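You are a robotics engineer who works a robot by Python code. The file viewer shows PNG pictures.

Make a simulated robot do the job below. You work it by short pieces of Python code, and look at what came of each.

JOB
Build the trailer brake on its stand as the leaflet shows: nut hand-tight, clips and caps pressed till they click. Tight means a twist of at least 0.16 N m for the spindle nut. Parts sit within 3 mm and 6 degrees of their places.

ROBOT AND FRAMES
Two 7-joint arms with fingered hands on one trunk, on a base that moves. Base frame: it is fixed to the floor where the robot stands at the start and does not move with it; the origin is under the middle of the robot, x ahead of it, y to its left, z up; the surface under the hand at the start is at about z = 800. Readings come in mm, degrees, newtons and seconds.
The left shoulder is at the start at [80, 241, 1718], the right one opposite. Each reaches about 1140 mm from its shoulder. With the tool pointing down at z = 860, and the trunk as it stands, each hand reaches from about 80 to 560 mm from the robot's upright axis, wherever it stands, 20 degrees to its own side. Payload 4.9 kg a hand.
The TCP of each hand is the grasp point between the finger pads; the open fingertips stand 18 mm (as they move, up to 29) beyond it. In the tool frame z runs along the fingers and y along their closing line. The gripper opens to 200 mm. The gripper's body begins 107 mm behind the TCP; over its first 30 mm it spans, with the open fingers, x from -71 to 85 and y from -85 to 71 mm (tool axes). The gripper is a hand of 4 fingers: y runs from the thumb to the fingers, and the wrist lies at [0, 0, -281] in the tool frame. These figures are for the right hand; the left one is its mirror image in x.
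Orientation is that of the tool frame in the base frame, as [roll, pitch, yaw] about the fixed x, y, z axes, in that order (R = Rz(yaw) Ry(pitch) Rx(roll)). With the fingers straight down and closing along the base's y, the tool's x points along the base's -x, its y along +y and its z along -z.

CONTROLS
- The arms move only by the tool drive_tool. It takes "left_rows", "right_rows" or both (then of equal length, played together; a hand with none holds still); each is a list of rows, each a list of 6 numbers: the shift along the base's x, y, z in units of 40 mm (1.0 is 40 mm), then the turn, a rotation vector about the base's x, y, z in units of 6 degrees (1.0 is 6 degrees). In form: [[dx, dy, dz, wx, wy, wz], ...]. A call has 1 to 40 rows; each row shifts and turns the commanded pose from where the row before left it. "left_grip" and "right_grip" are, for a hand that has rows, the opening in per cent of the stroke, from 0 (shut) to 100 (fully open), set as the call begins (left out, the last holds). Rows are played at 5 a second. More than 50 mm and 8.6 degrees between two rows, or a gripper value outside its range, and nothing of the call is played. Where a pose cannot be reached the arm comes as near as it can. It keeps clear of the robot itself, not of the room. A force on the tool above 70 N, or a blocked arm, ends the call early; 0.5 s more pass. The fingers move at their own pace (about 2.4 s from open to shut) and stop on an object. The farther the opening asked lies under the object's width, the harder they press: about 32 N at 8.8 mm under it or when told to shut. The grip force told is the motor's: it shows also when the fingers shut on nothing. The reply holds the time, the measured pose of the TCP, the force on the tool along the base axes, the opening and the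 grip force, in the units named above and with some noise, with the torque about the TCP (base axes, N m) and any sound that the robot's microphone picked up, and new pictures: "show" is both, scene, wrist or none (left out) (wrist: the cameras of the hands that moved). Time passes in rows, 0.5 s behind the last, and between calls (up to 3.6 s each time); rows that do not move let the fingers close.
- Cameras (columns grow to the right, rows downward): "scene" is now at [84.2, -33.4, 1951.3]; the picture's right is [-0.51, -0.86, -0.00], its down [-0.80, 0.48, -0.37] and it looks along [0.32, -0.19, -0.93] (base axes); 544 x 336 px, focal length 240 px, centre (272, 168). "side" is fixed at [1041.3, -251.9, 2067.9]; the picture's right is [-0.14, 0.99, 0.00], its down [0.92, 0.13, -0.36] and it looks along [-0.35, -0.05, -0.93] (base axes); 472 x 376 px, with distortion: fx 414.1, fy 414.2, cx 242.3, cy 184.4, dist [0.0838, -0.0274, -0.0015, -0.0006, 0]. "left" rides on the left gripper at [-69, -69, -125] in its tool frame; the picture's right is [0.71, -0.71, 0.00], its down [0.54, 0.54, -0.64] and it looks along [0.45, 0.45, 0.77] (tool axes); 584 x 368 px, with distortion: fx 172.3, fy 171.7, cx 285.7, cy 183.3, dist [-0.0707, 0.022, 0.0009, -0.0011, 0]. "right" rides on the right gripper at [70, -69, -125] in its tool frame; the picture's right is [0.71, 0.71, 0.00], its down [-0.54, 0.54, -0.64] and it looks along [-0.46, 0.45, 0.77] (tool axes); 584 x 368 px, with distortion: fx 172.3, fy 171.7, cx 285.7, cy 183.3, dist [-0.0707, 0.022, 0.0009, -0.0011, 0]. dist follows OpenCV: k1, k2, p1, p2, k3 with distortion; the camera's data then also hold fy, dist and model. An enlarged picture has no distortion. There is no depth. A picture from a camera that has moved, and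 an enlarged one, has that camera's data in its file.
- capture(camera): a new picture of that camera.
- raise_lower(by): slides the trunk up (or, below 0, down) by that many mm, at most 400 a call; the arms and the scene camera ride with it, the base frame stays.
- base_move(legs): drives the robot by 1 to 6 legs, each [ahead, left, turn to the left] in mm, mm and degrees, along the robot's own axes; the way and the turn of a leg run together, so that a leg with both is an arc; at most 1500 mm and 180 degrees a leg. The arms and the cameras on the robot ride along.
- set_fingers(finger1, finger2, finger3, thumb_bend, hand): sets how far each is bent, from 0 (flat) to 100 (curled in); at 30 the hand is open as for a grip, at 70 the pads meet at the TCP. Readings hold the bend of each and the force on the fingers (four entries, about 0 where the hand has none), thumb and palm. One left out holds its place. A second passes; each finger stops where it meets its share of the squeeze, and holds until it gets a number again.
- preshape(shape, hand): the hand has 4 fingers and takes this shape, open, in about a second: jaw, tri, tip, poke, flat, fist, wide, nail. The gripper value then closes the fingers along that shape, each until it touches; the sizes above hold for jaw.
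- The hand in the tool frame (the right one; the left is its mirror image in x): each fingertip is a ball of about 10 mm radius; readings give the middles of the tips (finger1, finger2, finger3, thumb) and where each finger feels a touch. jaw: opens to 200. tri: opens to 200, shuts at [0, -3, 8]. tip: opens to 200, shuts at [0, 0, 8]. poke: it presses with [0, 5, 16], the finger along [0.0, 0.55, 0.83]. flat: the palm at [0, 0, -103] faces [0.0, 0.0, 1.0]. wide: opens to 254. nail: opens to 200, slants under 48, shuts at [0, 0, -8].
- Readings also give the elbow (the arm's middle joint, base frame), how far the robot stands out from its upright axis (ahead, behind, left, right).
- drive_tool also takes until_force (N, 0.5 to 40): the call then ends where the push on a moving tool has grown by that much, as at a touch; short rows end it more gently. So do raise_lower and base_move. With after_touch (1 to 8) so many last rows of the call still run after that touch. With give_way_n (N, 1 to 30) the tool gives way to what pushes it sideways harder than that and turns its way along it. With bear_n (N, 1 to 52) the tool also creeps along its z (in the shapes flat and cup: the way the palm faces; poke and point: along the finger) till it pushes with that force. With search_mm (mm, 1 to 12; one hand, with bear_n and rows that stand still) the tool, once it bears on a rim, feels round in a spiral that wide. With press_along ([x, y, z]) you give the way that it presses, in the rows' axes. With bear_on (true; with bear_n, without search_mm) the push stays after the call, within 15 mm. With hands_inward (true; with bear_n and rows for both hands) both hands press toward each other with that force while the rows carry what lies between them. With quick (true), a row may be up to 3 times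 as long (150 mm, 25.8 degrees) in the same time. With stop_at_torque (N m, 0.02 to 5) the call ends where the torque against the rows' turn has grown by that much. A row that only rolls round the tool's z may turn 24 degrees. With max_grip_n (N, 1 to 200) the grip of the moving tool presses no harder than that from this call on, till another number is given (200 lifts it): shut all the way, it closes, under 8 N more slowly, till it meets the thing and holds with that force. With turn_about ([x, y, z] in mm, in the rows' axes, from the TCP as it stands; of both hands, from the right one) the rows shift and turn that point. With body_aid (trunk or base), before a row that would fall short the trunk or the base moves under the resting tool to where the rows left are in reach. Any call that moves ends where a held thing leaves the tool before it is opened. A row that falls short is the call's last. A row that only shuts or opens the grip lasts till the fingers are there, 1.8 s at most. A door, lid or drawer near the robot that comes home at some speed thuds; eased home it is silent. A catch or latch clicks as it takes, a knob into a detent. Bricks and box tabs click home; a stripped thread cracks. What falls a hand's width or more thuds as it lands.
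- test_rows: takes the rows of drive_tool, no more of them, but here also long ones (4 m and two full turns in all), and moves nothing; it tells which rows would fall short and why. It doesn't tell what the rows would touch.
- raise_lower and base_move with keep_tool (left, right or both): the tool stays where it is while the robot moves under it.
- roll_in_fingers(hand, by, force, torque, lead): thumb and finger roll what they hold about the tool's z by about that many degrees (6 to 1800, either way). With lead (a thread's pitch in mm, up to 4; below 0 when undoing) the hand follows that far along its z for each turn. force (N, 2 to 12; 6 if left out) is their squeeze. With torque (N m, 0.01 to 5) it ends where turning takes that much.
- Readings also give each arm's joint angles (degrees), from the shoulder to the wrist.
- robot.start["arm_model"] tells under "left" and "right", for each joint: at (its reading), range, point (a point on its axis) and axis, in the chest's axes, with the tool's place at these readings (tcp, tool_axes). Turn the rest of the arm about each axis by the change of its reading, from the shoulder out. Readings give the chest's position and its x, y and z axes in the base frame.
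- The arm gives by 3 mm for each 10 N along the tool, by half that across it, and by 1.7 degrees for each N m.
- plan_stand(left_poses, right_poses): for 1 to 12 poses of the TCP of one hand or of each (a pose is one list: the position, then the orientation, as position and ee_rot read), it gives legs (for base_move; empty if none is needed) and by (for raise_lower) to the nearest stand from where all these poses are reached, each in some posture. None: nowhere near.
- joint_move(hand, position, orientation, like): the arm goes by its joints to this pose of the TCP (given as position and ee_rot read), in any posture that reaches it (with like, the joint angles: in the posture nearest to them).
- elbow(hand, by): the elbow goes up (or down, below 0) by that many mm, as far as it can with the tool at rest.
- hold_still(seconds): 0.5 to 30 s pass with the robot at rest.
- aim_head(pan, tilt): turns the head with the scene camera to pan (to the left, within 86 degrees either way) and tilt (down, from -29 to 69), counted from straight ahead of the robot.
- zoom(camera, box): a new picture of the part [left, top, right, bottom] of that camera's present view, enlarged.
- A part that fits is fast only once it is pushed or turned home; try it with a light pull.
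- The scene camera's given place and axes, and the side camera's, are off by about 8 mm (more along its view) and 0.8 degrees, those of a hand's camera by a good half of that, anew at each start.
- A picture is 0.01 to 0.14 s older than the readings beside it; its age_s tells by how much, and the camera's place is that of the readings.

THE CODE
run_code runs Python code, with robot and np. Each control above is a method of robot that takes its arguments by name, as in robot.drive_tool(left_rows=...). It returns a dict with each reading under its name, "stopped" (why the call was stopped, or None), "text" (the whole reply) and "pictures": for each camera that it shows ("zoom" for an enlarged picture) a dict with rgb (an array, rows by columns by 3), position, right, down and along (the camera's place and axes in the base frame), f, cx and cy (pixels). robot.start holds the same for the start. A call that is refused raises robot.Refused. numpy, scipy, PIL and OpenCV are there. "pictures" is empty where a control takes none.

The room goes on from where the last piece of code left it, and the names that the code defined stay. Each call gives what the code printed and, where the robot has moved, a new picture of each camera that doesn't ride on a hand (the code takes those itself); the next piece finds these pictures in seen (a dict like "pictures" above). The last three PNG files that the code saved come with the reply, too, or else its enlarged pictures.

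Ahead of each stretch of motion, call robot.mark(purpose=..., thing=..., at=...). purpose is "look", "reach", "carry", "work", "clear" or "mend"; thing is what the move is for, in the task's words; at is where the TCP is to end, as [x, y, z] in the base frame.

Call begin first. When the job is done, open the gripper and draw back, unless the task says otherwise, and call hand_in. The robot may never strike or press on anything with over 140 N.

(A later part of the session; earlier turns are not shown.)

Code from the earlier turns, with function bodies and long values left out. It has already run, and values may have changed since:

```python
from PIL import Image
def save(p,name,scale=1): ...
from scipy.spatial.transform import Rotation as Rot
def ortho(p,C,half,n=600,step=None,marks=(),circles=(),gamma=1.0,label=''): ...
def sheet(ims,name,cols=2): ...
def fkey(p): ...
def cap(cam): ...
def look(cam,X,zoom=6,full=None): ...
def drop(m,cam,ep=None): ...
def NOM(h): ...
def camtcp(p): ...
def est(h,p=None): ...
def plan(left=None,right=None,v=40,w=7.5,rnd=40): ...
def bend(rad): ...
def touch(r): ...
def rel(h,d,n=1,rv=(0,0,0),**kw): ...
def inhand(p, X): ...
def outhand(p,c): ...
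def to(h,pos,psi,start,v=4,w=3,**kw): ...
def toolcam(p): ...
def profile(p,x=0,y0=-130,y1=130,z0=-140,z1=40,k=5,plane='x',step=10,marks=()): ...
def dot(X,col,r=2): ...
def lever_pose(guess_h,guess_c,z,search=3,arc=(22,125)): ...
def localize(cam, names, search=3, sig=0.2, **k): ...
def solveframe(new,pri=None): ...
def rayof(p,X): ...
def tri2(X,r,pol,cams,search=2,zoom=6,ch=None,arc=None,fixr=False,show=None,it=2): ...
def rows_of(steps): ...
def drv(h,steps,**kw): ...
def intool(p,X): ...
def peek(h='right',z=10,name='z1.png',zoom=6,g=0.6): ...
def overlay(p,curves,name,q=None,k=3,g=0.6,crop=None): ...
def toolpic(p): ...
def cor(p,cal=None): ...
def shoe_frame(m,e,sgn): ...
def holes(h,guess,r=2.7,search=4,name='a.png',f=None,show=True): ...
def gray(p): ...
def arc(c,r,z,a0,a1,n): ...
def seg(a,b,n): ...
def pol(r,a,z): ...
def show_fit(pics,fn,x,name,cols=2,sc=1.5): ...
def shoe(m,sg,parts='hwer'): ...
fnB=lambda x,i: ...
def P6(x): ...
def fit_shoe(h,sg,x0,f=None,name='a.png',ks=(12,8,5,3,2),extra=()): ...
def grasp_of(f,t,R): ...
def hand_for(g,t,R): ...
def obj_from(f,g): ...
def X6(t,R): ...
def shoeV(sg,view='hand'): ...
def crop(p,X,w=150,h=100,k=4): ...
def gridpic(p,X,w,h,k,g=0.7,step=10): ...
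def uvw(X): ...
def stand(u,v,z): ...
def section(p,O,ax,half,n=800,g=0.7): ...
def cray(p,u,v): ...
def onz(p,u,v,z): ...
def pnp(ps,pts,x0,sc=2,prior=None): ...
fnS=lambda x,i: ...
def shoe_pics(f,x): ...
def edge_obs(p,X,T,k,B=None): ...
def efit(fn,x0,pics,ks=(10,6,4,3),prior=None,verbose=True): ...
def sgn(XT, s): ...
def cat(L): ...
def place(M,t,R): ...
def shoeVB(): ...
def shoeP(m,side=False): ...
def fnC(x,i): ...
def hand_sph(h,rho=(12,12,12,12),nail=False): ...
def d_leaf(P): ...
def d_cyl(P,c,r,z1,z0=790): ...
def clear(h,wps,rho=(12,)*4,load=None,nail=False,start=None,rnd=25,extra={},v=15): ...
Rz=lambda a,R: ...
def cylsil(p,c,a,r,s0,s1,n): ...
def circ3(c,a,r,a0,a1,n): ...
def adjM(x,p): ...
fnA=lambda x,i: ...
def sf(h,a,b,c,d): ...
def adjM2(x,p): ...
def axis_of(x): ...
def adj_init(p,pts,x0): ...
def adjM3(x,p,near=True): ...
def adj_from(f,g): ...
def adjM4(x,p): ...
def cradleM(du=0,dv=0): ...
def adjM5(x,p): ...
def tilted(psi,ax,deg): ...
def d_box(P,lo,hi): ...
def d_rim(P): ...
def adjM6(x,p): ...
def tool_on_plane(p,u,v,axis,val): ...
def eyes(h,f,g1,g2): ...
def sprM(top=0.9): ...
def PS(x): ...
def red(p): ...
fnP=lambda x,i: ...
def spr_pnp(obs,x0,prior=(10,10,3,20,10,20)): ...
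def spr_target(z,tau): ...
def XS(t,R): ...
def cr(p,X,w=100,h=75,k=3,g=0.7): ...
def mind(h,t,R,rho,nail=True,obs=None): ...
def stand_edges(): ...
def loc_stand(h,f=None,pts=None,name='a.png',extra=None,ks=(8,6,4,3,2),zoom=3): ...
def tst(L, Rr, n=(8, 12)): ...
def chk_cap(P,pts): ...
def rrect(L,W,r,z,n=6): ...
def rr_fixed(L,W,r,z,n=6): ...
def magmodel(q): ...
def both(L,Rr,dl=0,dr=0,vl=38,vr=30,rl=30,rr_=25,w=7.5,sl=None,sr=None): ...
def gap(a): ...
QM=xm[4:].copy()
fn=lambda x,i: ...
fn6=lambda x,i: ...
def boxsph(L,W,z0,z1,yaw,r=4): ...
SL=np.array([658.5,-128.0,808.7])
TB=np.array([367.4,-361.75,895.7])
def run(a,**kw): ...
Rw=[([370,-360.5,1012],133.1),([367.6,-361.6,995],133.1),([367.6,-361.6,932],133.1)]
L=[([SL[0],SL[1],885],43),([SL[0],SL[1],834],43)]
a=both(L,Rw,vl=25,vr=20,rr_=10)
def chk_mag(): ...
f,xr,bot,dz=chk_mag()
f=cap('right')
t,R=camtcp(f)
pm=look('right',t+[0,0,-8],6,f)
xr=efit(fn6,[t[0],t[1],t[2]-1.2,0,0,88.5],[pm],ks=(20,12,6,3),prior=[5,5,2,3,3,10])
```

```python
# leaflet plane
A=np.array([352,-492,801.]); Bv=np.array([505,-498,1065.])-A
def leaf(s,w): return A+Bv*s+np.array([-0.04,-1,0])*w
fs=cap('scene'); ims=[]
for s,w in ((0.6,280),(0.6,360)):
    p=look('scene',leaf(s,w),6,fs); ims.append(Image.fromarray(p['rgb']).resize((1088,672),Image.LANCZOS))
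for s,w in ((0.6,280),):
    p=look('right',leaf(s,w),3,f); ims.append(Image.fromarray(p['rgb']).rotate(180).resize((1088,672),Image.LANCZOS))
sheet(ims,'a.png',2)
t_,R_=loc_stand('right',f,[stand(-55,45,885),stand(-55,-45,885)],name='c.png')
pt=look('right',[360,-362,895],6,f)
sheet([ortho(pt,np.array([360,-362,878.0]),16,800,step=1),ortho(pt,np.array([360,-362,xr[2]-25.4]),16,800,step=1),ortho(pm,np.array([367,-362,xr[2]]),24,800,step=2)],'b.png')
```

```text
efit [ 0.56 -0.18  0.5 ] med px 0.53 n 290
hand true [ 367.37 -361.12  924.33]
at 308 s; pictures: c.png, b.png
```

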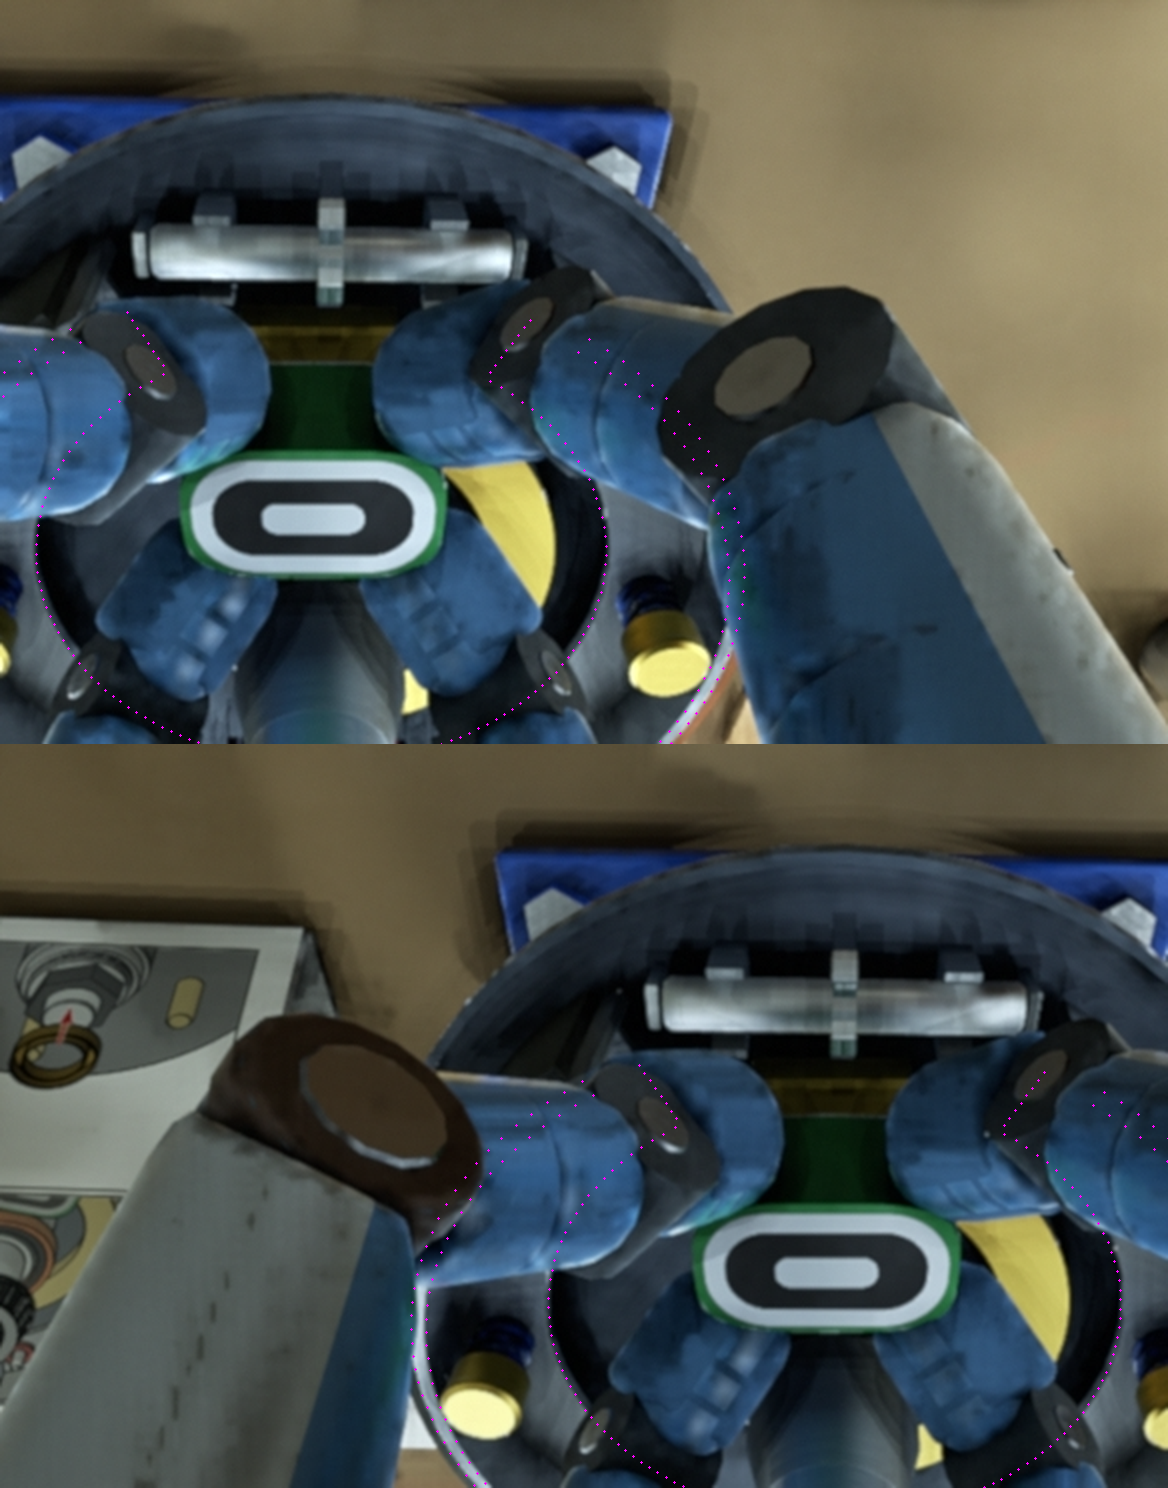

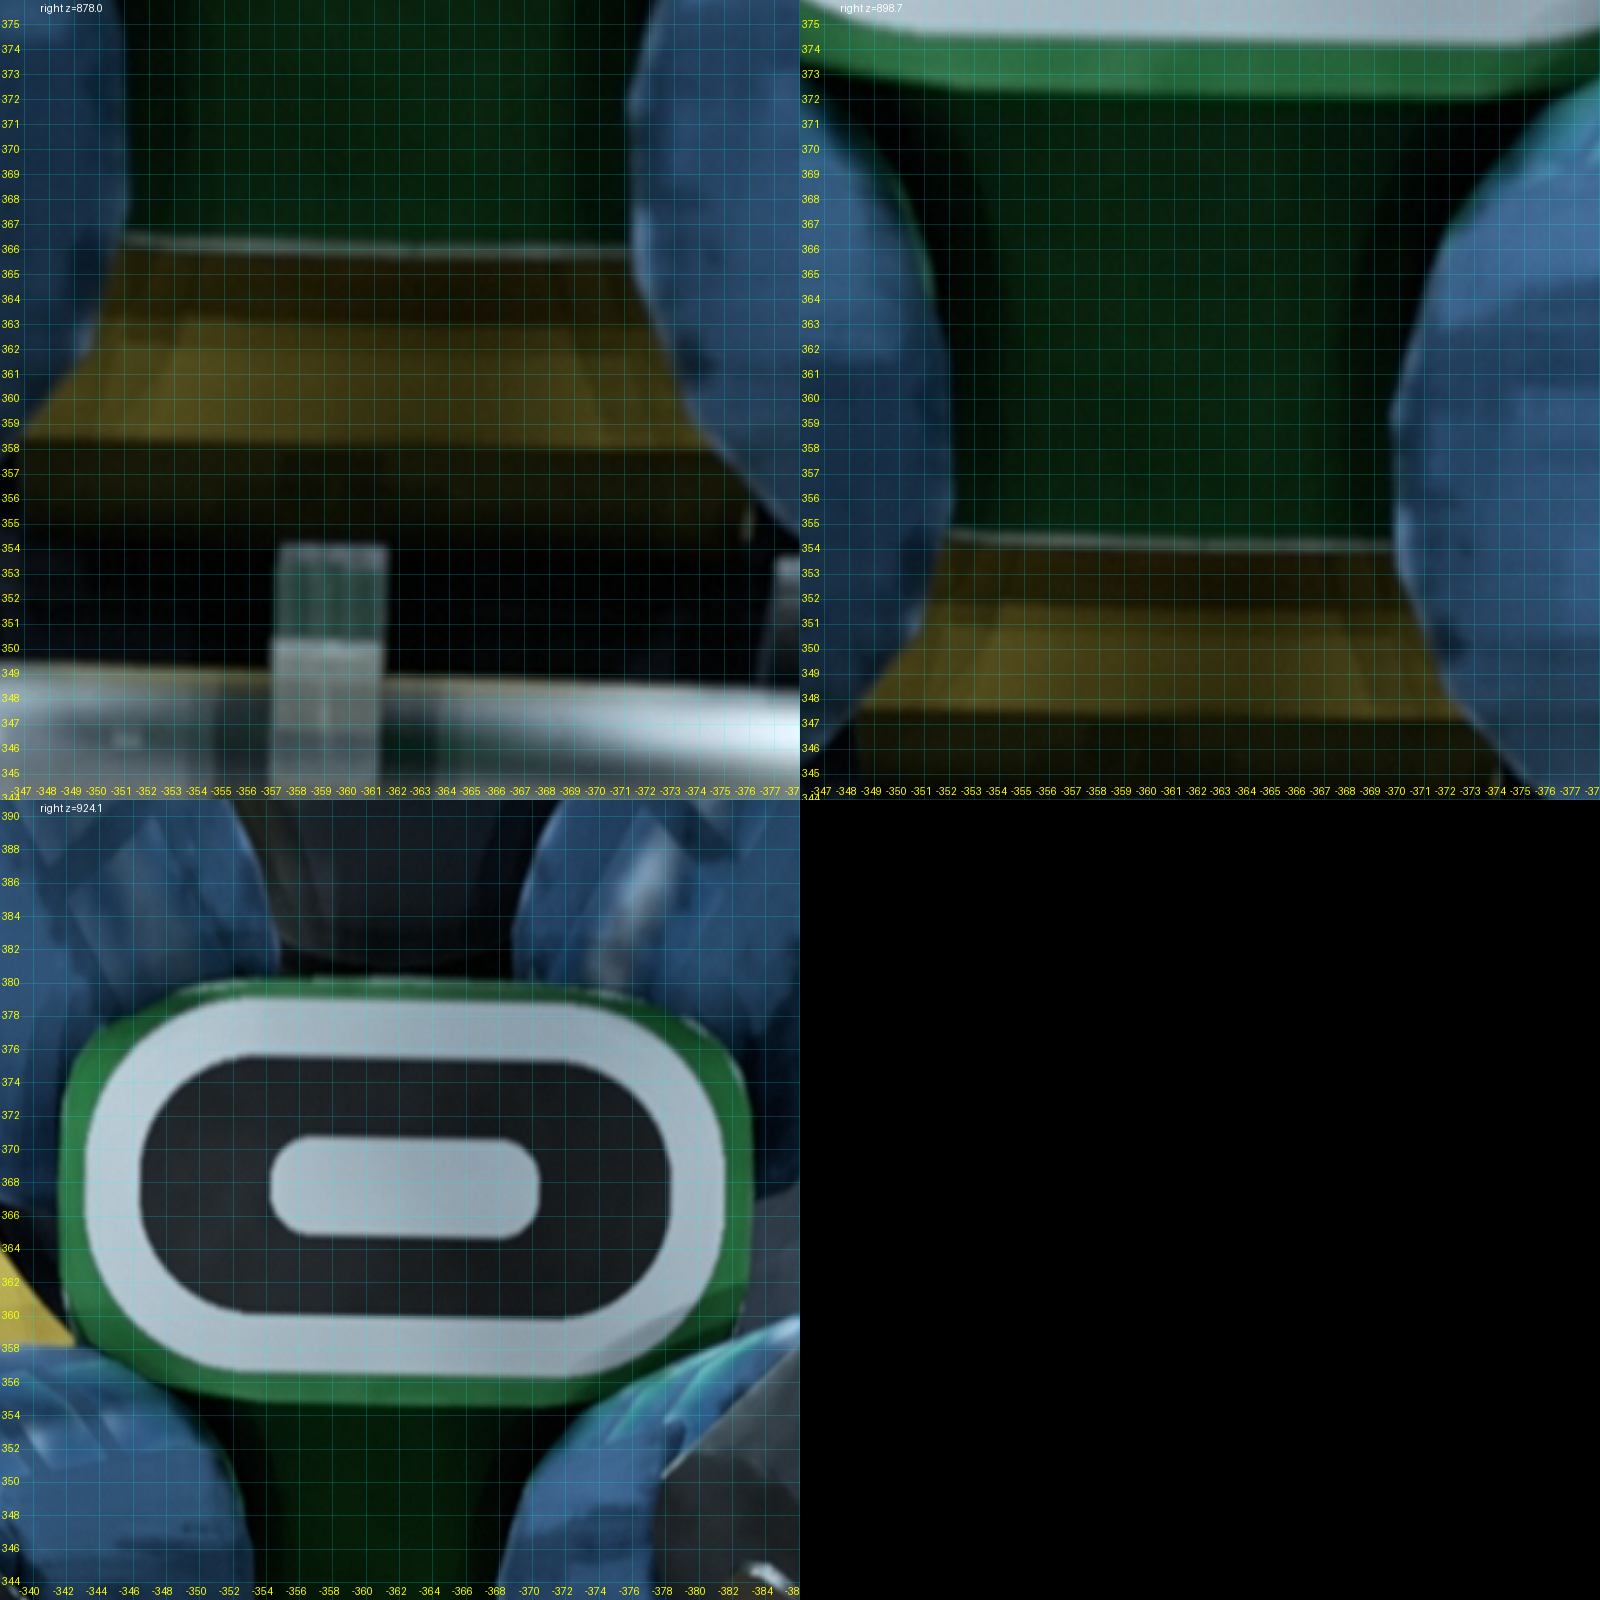

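```python
bs=look('side',[367,-362,915],6)
xs=efit(lambda x,i:place(magmodel(QM),np.array([x[0],x[1],923.5]),Rot.from_euler('z',x[2],degrees=True)),[367,-362,89],[bs],ks=(6,4,3,2),prior=[3,3,5])
sheet([ortho(bs,np.array([367,-362,923.5]),26,800,step=2,marks=[[xs[0],xs[1],923.5]]),ortho(bs,np.array([360,-355,879]),26,800,step=2)],'a.png')
print(cor(bs)['position'],cor(pt)['position'])
```

```text
efit [ 368.8  -362.28   88.91] med px 0.07 n 59
[1037.37 -251.44 2071.78] [ 270.31 -359.09 1045.94]
at 308 s; pictures: a.png
```

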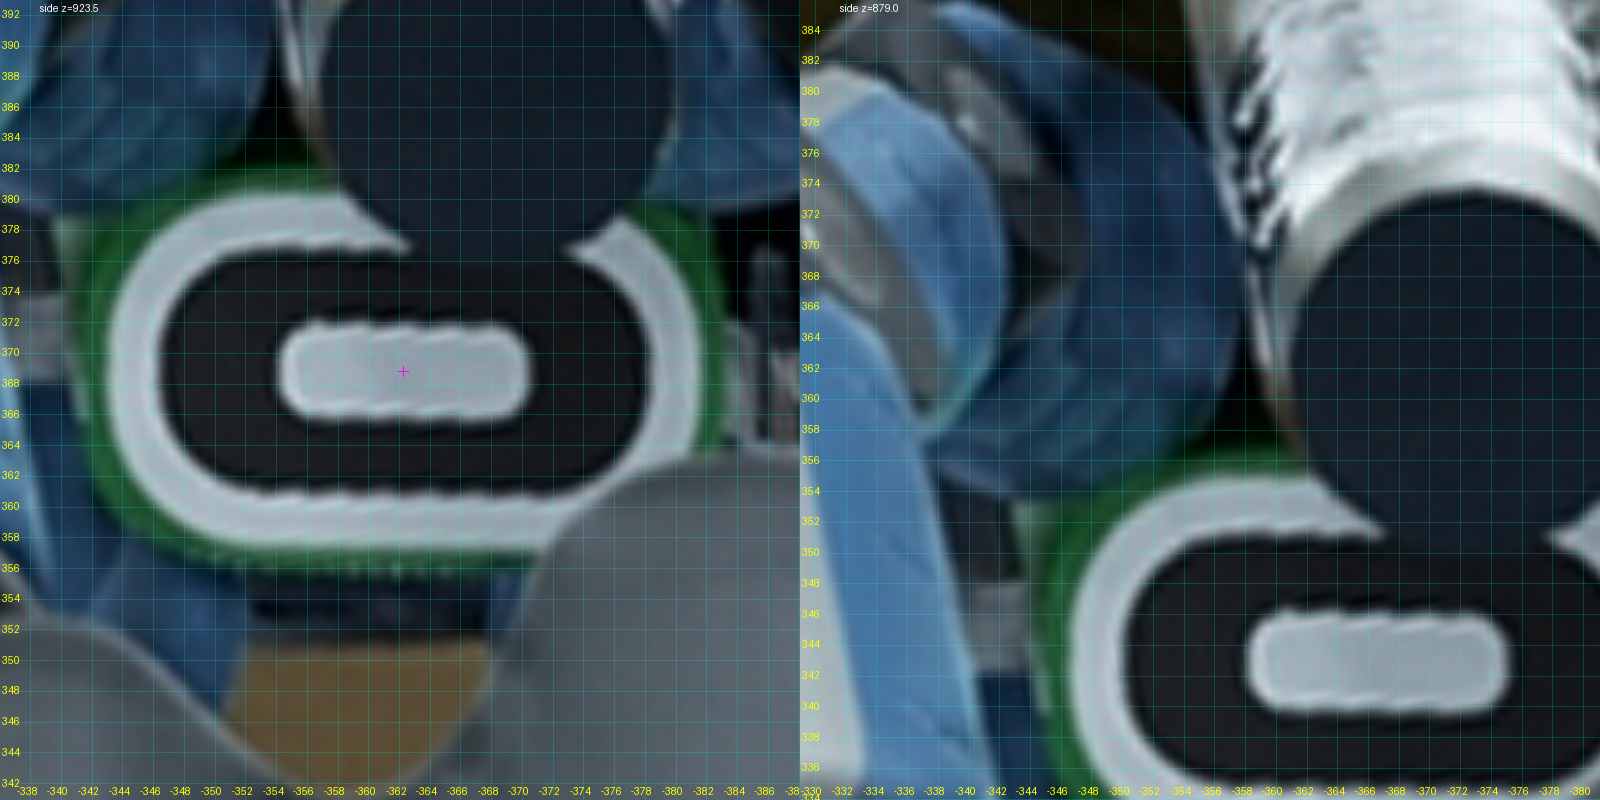

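```python
fs=cap('scene'); ims=[]
for box in ([380,20,440,57],[395,35,455,72]):
    p=robot.zoom(camera='scene',box=box)['pictures']['zoom']; ims.append(Image.fromarray(p['rgb']).resize((1088,672),Image.LANCZOS))
for s,w in ((0.62,200),(0.62,290)):
    p=look('right',leaf(s,w),5,f); ims.append(Image.fromarray(p['rgb']).rotate(180).resize((1088,672),Image.LANCZOS))
sheet(ims,'d.png',2)
```

```text
at 308 s; pictures: none, as the robot has not moved
```

```python
import os
print(os.listdir('.')[:50])
sheet(ims,'a.png',2)
```

```text
['now.json', '.link', '.new', 'a.png', '.mark', 'c.png', '.shown', 'z3.png', 'z1.png', 'd.png', 'printed.txt', 'pics', 'z2.png', 'b.png']
at 308 s; pictures: none, as the robot has not moved
```

View /tmp/d.png

```text
The path /tmp/d.png does not exist. Please provide a valid path.
```

```python
print(os.getcwd())
sheet([i.resize((800,494)) for i in ims],'a.png',2)
```

```text
/workdir/runs/start0
at 308 s; pictures: a.png
```

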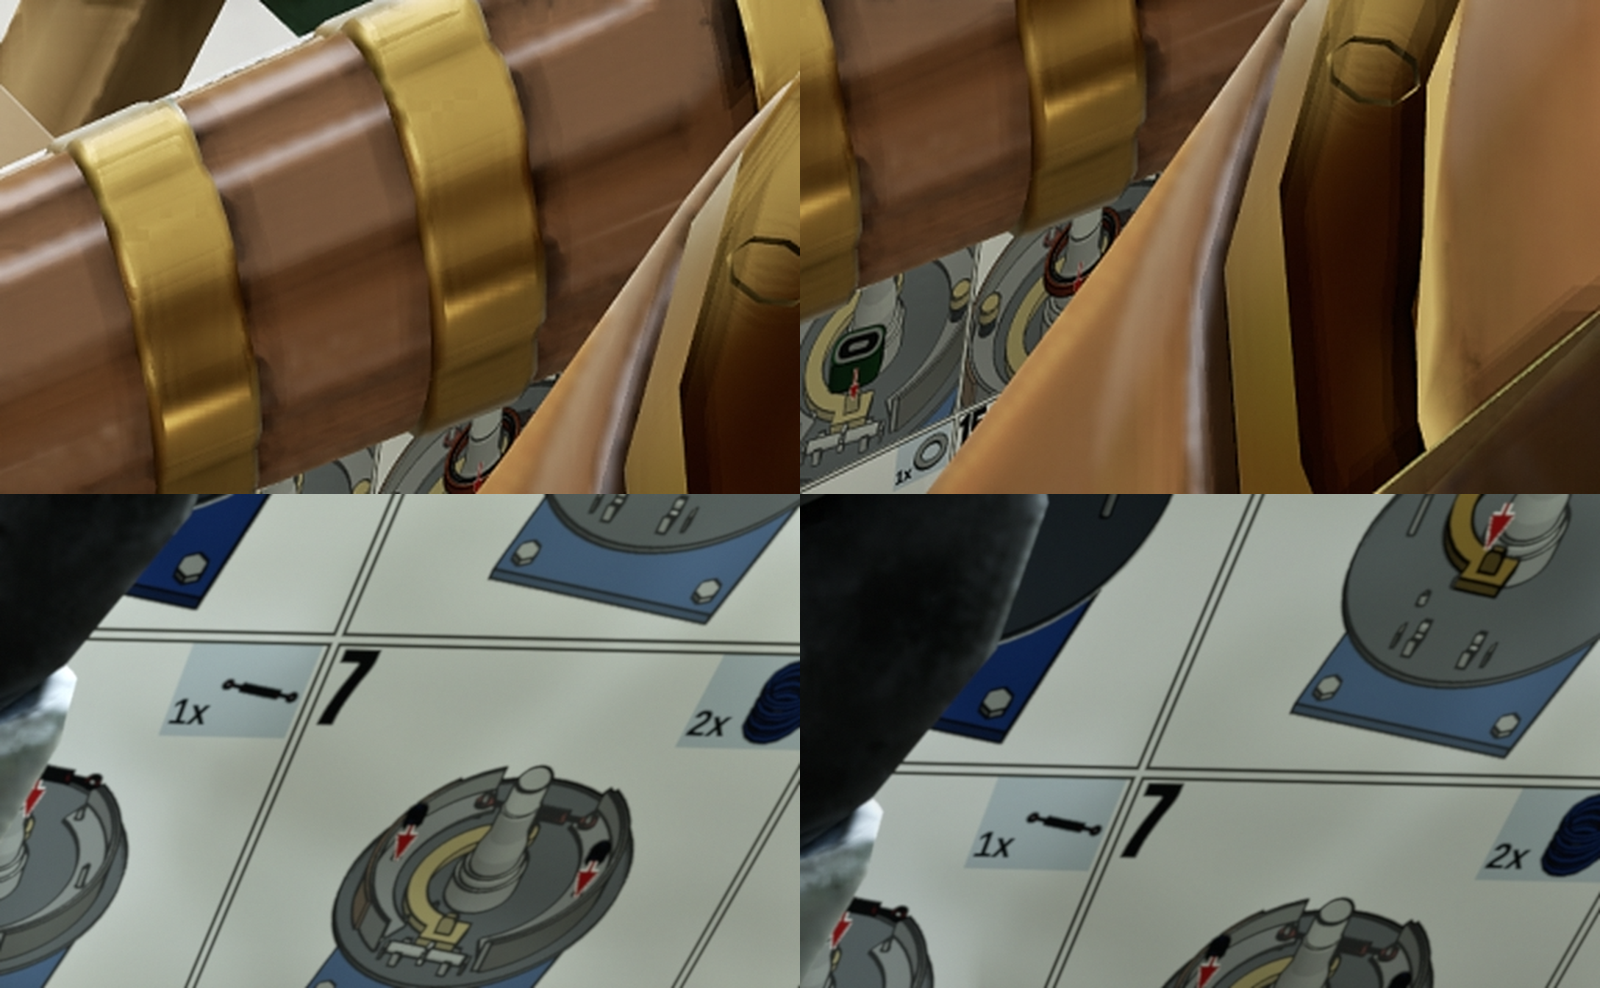

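```python
r=drv('right',[[-0.35,0.2,0,0,-0.15,-0.1]]*3+[[-0.15,0,0]]+[[0,0,0]]*4,bear_n=2)
print(r['right_mean force'])
def rel_mag():
    f=cap('right'); t,R=camtcp(f)
    pm=look('right',t+[0,0,-8],6,f)
    xr=efit(fn6,[t[0],t[1],t[2]-1.2,0,0,88.5],[pm],ks=(20,12,6,3),prior=[5,5,2,3,3,10])
    bs=look('side',t+[0,0,-5],6)
    xs=efit(lambda x,i:place(magmodel(QM),np.array([x[0],x[1],xr[2]-0.6]),Rot.from_euler('z',x[2],degrees=True)),[xr[0]+1,xr[1],89],[bs],ks=(6,4,3,2),prior=[3,3,5])
    print(t); save(look('right',t+[0,0,-15],4,f),'a.png',2)
    return f,xr,xs
f,xr,xs=rel_mag()
```

```text
> right joints allow a turn about the tool's z of: [180.0, -210.0]
t=309.9 right [369.1, -360.9, 922.3] [179.4, 0.3, 133.1] F [0.0, -1.4, -1.3] T [0.0, -0.01, 0.0] w 34.8 g 10.2
    bend [64.0, 64.0, 64.0, 63.0] ff [7.3, 11.1, 7.7, 0.0, 10.8, 0.0] tips [[24.7, -0.1, 7.4], [0.2, 24.5, 7.4], [-25.8, -0.5, 7.1], [0.0, -25.9, 7.7]] j [81.5, 90.9, -129.1, 140.3, 57.7, -65.1, 22.6] el [178.3, -681.4, 1394.8]
right_touch: [[17.8, 2.0, 7.7], [-0.3, 18.2, 8.2], [-18.7, -1.6, 7.5], [-2.7, -19.0, 6.5]]
[-0.3, 0.41, -1.54]
efit [ 367.72 -360.37  921.68    0.67    0.58   88.7 ] med px 0.07 n 62
efit [ 367.89 -361.15   88.91] med px 0.05 n 59
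[ 367.89 -359.33  922.63]
at 310 s; pictures: scene, side, a.png
```

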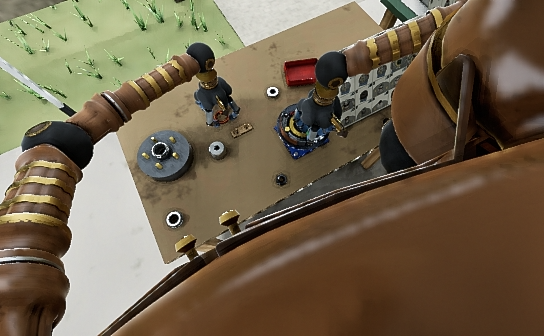

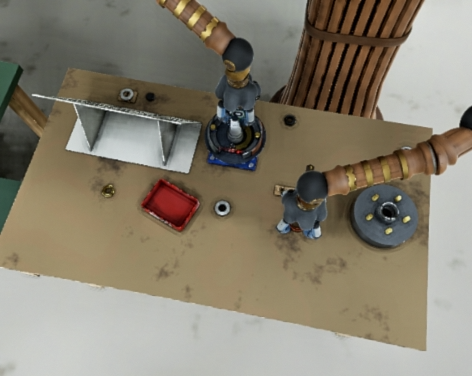

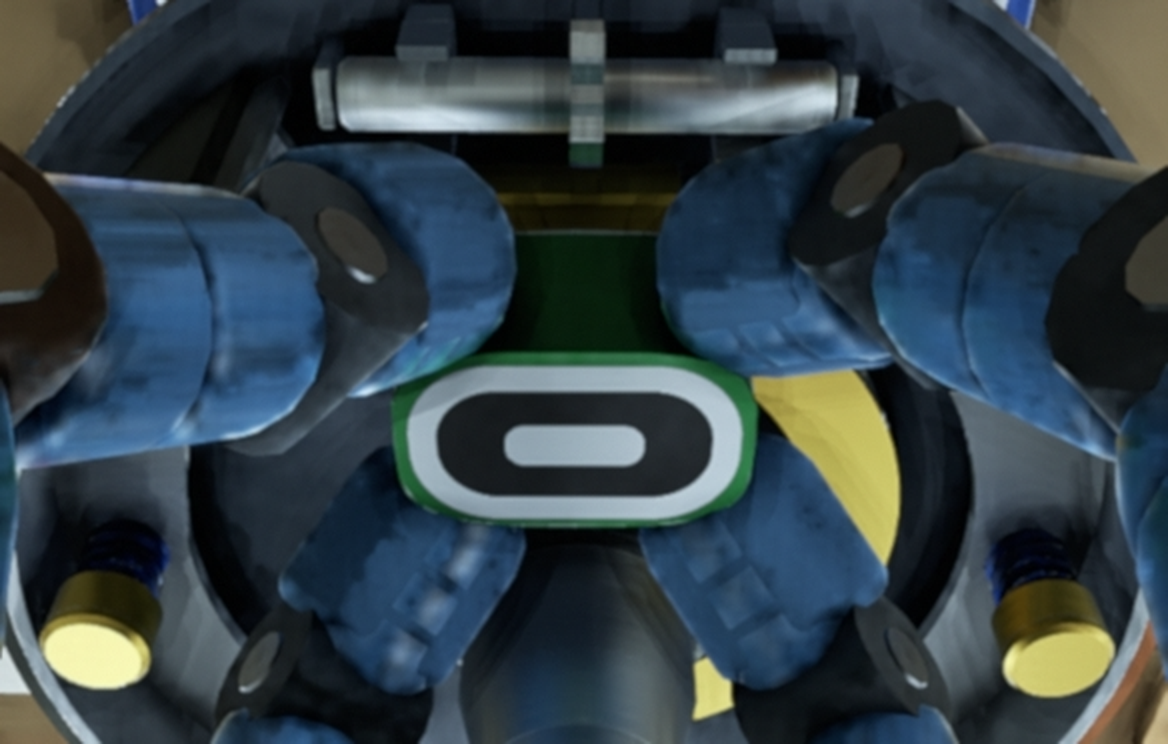

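```python
r=drv('right',[[0,0,-2]]+[[0,0,-3]]*4+[[0,0,-1.5]]*4,until_force=6)
f,xr,xs=rel_mag()
```

```text
STOPPED: stopped in row 9 (right hand): the force on the tool changed by as much as was asked; the commanded pose now lies on the row's line, as far along as the tool got
  > right joints allow a turn about the tool's z of: [170.0, -210.0]
  > stopped in row 9 (right hand): the force on the tool changed by as much as was asked; the commanded pose now lies on the row's line, as far along as the tool got
t=312.3 right [367.4, -360.9, 905.8] [179.4, 0.4, 133.1] F [0.2, 0.5, 1.2] T [0.01, -0.03, -0.03] w 34.7 g 9.9
    bend [64.0, 64.0, 64.0, 63.0] ff [6.9, 10.8, 8.4, 0.0, 11.3, 0.0] tips [[25.1, 0.5, 7.5], [0.2, 24.5, 7.4], [-25.8, -0.5, 7.1], [0.0, -25.9, 7.7]] j [81.2, 89.3, -130.6, 138.9, 55.9, -64.9, 22.6] el [175.4, -678.8, 1382.1]
right_touch: [[17.3, 0.8, 7.9], [0.7, 16.8, 8.5], [-18.9, -2.3, 8.0], [-3.0, -20.0, 7.5]]
efit [ 368.81 -360.04  906.11   -0.01    0.14   89.22] med px 0.07 n 62
efit [ 368.21 -360.73   88.83] med px 0.07 n 48
[ 369.15 -359.13  907.04]
at 312 s; pictures: scene, side, a.png
```

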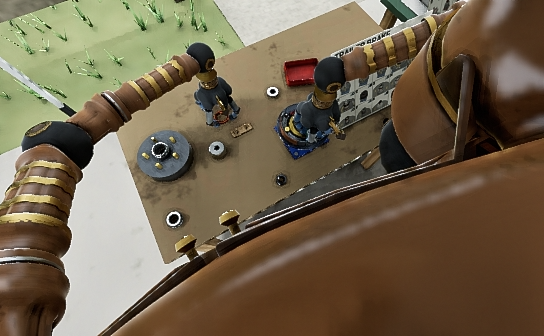

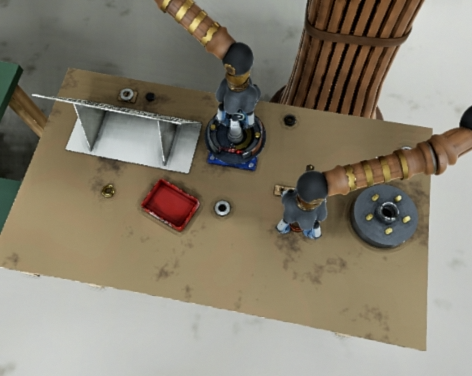

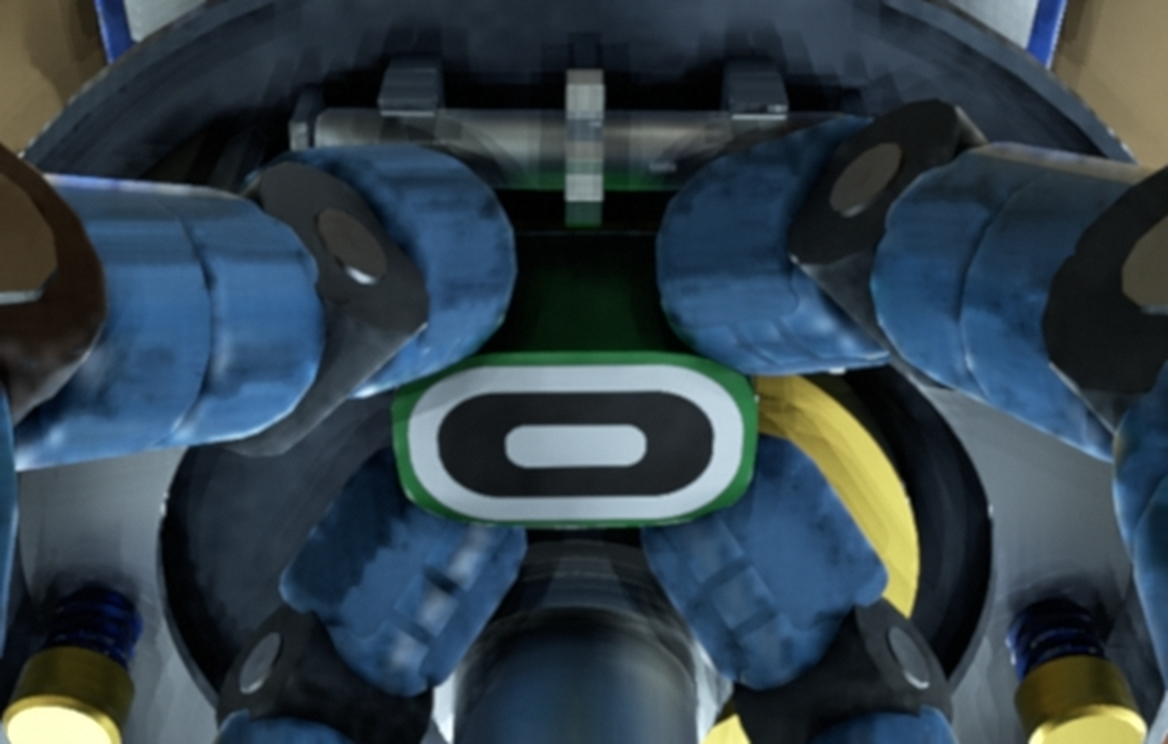

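```python
robot.mark(purpose='clear',thing='green magnet',at=[690,-440,940])
r=drv('right',[[0,0,0]],right_grip=21,max_grip_n=200)
f,xr,xs=rel_mag()
fl=cap('left'); t,R=camtcp(fl); print('left',t,R.as_euler('xyz',degrees=True))
def ringmodel(rs,n=36):
    return cat([sgn(arc([0,0],r_,0,0,350,n),s) for r_,s in rs])
ps=look('left',SL,4,fl)
a=look('side',SL,6)
fs_=lambda x,i:place(ringmodel([(x[3],1),(x[4],-1)]),np.array(x[:3]),Rot.identity())
x0=efit(fs_,[658.5,-128,808.7,26.1,23.4],[a],ks=(6,4,3,2),prior=[3,3,0.01,1,1]); SEAL=[(x0[3],1),(x0[4],-1)]
fseal=lambda x,i:place(ringmodel(SEAL),*P6(list(x)+[0]))
xq=efit(fseal,[658.5,-128,808.7,0,0],[ps],ks=(12,8,4,3,2),prior=[4,4,2,1,1]); show_fit([ps],fseal,xq,'b.png',cols=1,sc=2)
print('off',xq[:3]-t)
```

```text
> right joints allow a turn about the tool's z of: [170.0, -210.0]
t=313.5 right [367.7, -360.1, 905.8] [179.4, 0.3, 133.1] F [0.0, -0.2, 1.0] T [0.01, -0.02, 0.02] w 41.4 g 0.0
    bend [62.0, 62.0, 62.0, 61.0] ff [0.1, 0.1, 0.0, 0.0, 0.0, 0.1] tips [[30.0, -0.1, 8.5], [0.0, 30.1, 8.2], [-30.5, -0.4, 8.3], [0.3, -29.9, 8.5]] j [81.3, 89.2, -130.7, 138.9, 55.7, -64.9, 22.6] el [177.3, -677.3, 1378.6]
efit [ 368.06 -359.5   904.14   -0.15    0.13   89.12] med px 0.06 n 62
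efit [ 366.92 -360.88   88.74] med px 0.06 n 48
[ 367.69 -358.5   904.29]
left [ 657.2  -127.93  834.51] [-179.86   -0.23   42.89]
efit [ 658.52 -127.61  808.7    26.67   23.54] med px 0.09 n 31
efit [ 660.56 -127.45  805.41   -0.04    0.13] med px 0.31 n 77
off [  3.36   0.48 -29.11]
at 314 s; pictures: scene, side, a.png, b.png
```

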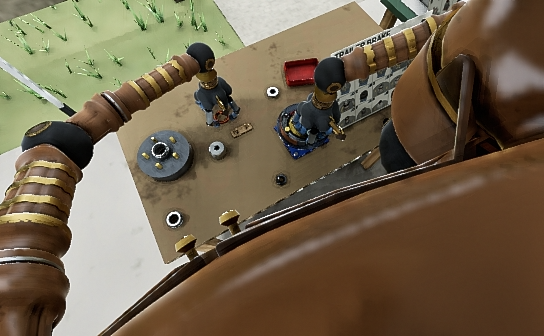

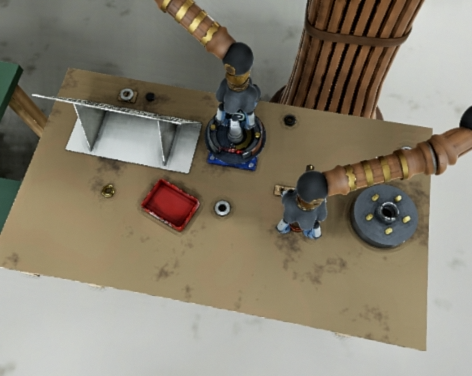

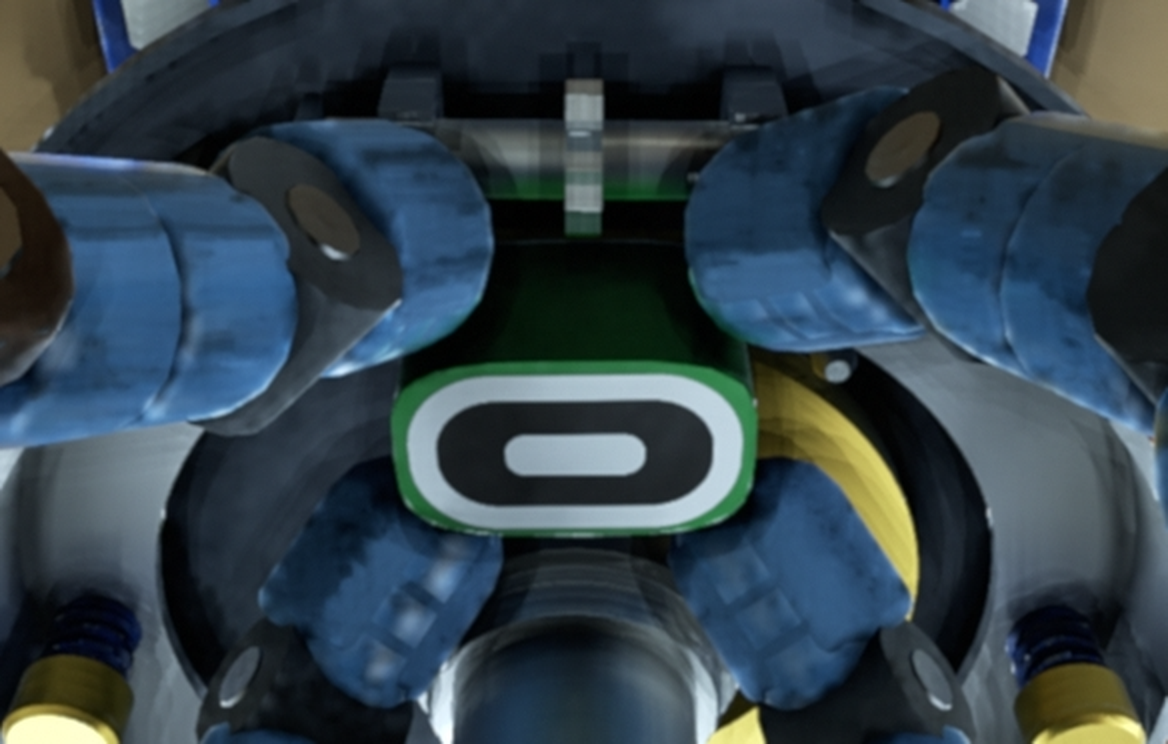

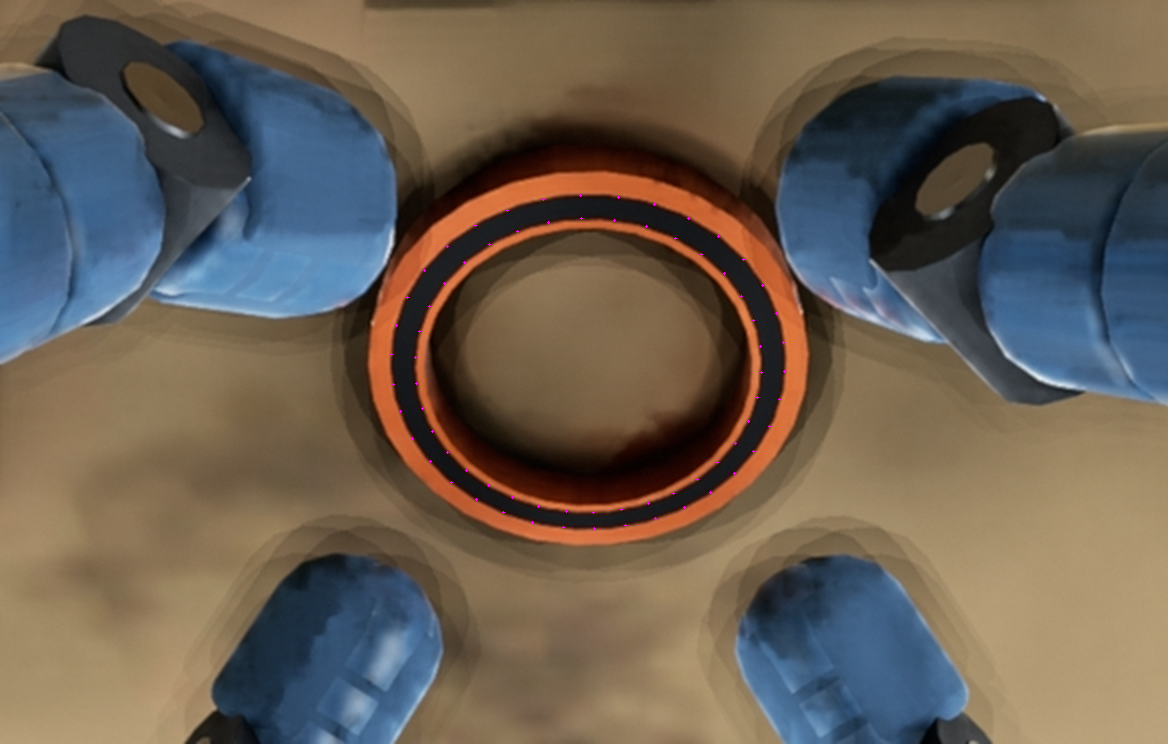

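```python
x0=efit(fs_,[658.5,-127.5,808.7,26.1,23.2],[ps],ks=(8,4,3,2),prior=[3,3,0.01,1,1]); SEAL=[(x0[3],1),(x0[4],-1)]
off=x0[:3]-t; print(off)
Rw=[([367.7,-360.3,1000],133),([380,-362,1015],132),([520,-385,1020],128),([690,-440,945],122)]
clear('right',Rw,rho=(30,)*4,rnd=12,v=6)
tl,_=est('left')
L=[(tl+[off[0],off[1],-6],43),(tl+[off[0],off[1],-11.5],43)]
a=both(L,Rw,vl=3,vr=32,rr_=12); gap(a)
robot.mark(purpose='reach',thing='orange seal (left hand); right hand draws back toward the outer bearing',at=[658.5,-127.8,819.5])
r=run(a)
fl=cap('left'); t,R=camtcp(fl); print('left',t)
ps=look('left',SL,4,fl)
xq=efit(fseal,[658.5,-128,808.7,0,0],[ps],ks=(12,8,4,3,2),prior=[4,4,2,1,1]); print('off',xq[:3]-t)
b=look('side',[367,-362,900],6); c=look('scene',[367,-362,900],6)
sheet([cr(b,[380,-362,895],200,150,2),cr(c,[380,-362,895],200,150,2)],'a.png')
```

```text
efit [ 658.44 -127.38  808.7    26.17   22.87] med px 0.09 n 77
[  1.24   0.55 -25.81]
('hand', 'leaf') 44.3 tcp [ 570. -401.  998.] pt [  0. -69. -50.]
('hand', 'spindle') 4.1 tcp [ 368. -359.  905.] pt [-30.   0.   8.]
('hand', 'shoes') 3.8 tcp [ 368. -359.  905.] pt [36.  0. -2.]
('hand', 'pins') 35.5 tcp [ 368. -359.  905.] pt [  0.  49. -24.]
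rows 7 17
gap [371, 371, 372, 372, 361, 342, 325, 310, 298, 290, 288, 288, 291, 296, 304, 311, 313]
  > left joints allow a turn about the tool's z of: [190.0, -160.0]
  > right joints allow a turn about the tool's z of: [170.0, -170.0]
t=317.4 left [659.2, -130.4, 823.7] [-180.0, -0.1, 42.9] F [-0.2, -0.1, 0.5] T [0.0, 0.0, 0.0] w 67.2 g 0.0
    bend [57.0, 56.0, 56.0, 57.0] ff [0.0, 0.1, 0.0, 0.1, 0.0, 0.0] tips [[-42.7, 0.7, 8.3], [-0.2, 42.9, 8.2], [44.3, -0.3, 8.2], [0.3, -42.5, 8.2]] j [4.6, 63.4, -94.4, 70.3, 65.6, -77.6, 22.3] el [478.4, 230.4, 1210.3]
t=317.4 right [691.8, -439.6, 947.2] [-179.7, 0.1, 122.2] F [0.4, -0.4, 0.1] T [0.04, 0.0, 0.02] w 40.9 g 0.0
    bend [62.0, 62.0, 62.0, 62.0] ff [0.0, 0.0, 0.0, 0.0, 0.0, 0.1] tips [[30.0, -0.1, 8.5], [0.0, 30.1, 8.2], [-30.5, -0.4, 8.3], [0.3, -29.9, 8.5]] j [58.6, 89.0, -112.8, 90.1, 88.7, -67.4, -0.2] el [345.0, -603.6, 1389.0]
left [ 658.94 -129.07  822.81]
efit [ 658.67 -128.34  808.5    -0.1    -0.03] med px 0.08 n 77
off [ -0.28   0.73 -14.31]
at 317 s; pictures: scene, side, a.png
```

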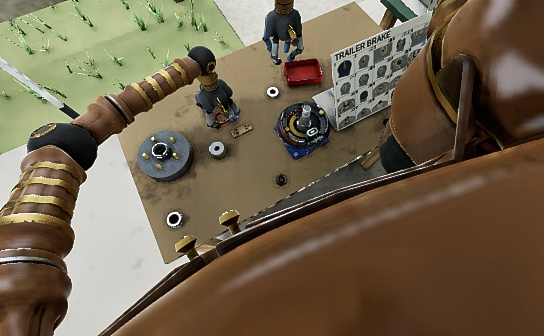

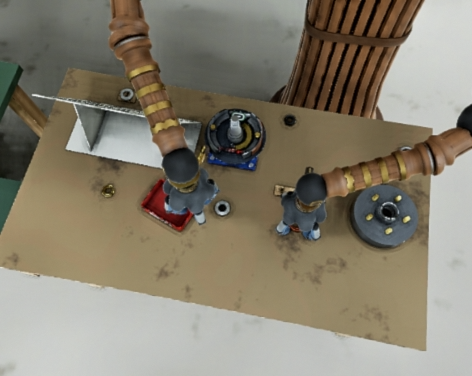

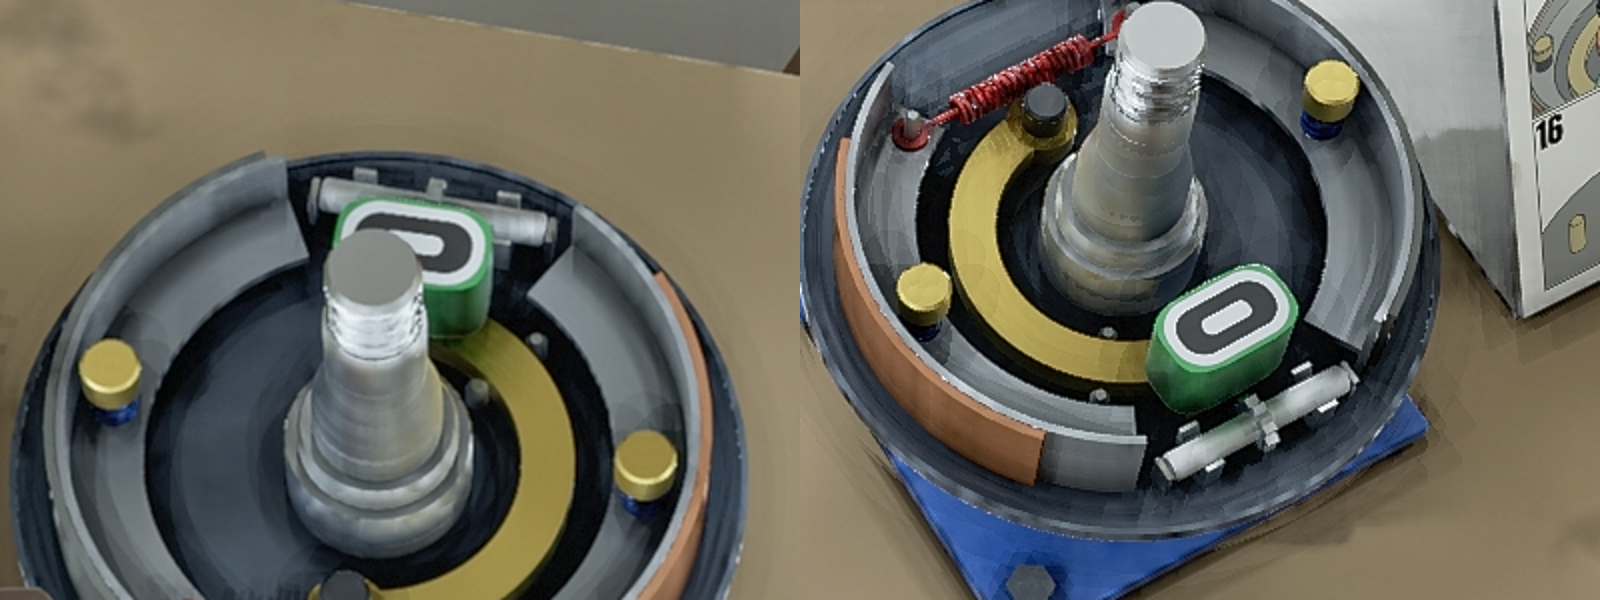

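```python
r=drv('left',[[-0.2,0.5,-1.5],[0,0.2,-1],[0,0,-0.5],[0,0,0],[0,0,0],[0,0,0]],bear_n=3)
print(r['left_mean force'])
r=drv('left',[[0,0,0]]*5,left_grip=0,max_grip_n=5,bear_n=3)
print(r['left_mean force'])
fl=cap('left'); t,R=camtcp(fl); print('left',t)
ps=look('left',SL,4,fl)
xq=efit(fseal,[658.5,-128,808.7,0,0],[ps],ks=(12,8,4,3,2),prior=[4,4,2,1,1]); print('off',xq[:3]-t); show_fit([ps],fseal,xq,'a.png',cols=1,sc=2)
```

```text
> left joints allow a turn about the tool's z of: [190.0, -160.0]
t=319.0 left [658.3, -127.8, 818.9] [-180.0, -0.1, 42.9] F [0.0, 0.6, 1.8] T [-0.06, 0.04, 0.02] w 68.5 g 0.0
    bend [57.0, 56.0, 56.0, 56.0] ff [2.2, 0.0, 0.2, 0.1, 0.1, 0.1] tips [[-42.7, 0.7, 8.3], [0.2, 43.5, 8.4], [44.3, -0.3, 8.2], [0.0, -44.0, 8.0]] j [4.6, 63.0, -94.5, 70.1, 65.3, -77.3, 22.2] el [478.3, 229.2, 1209.0]
left_touch: [[-42.9, -0.4, 18.6], -, -, -]
[0.55, 0.35, 3.66]
  > left joints allow a turn about the tool's z of: [190.0, -160.0]
t=321.0 left [658.2, -127.7, 818.8] [-180.0, -0.1, 42.9] F [-0.4, -0.8, 2.7] T [-0.02, 0.01, 0.02] w 51.6 g 5.4
    bend [60.0, 59.0, 60.0, 60.0] ff [4.1, 4.3, 4.0, 0.0, 4.3, 0.1] tips [[-35.0, -0.3, 7.9], [0.5, 36.3, 8.2], [34.9, 0.2, 8.0], [-0.3, -35.4, 8.1]] j [4.6, 63.0, -94.4, 70.0, 65.3, -77.4, 22.2] el [478.3, 229.2, 1209.0]
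left_touch: [[-29.0, 0.0, 10.9], [-0.7, 29.3, 10.7], [28.5, -0.2, 12.5], [0.5, -27.8, 11.1]]
[-0.02, 0.14, 2.89]
left [ 658.99 -128.8   819.56]
efit [ 659.5  -128.93  808.85   -0.08   -0.06] med px 0.10 n 73
off [  0.51  -0.13 -10.71]
at 321 s; pictures: scene, side, a.png
```

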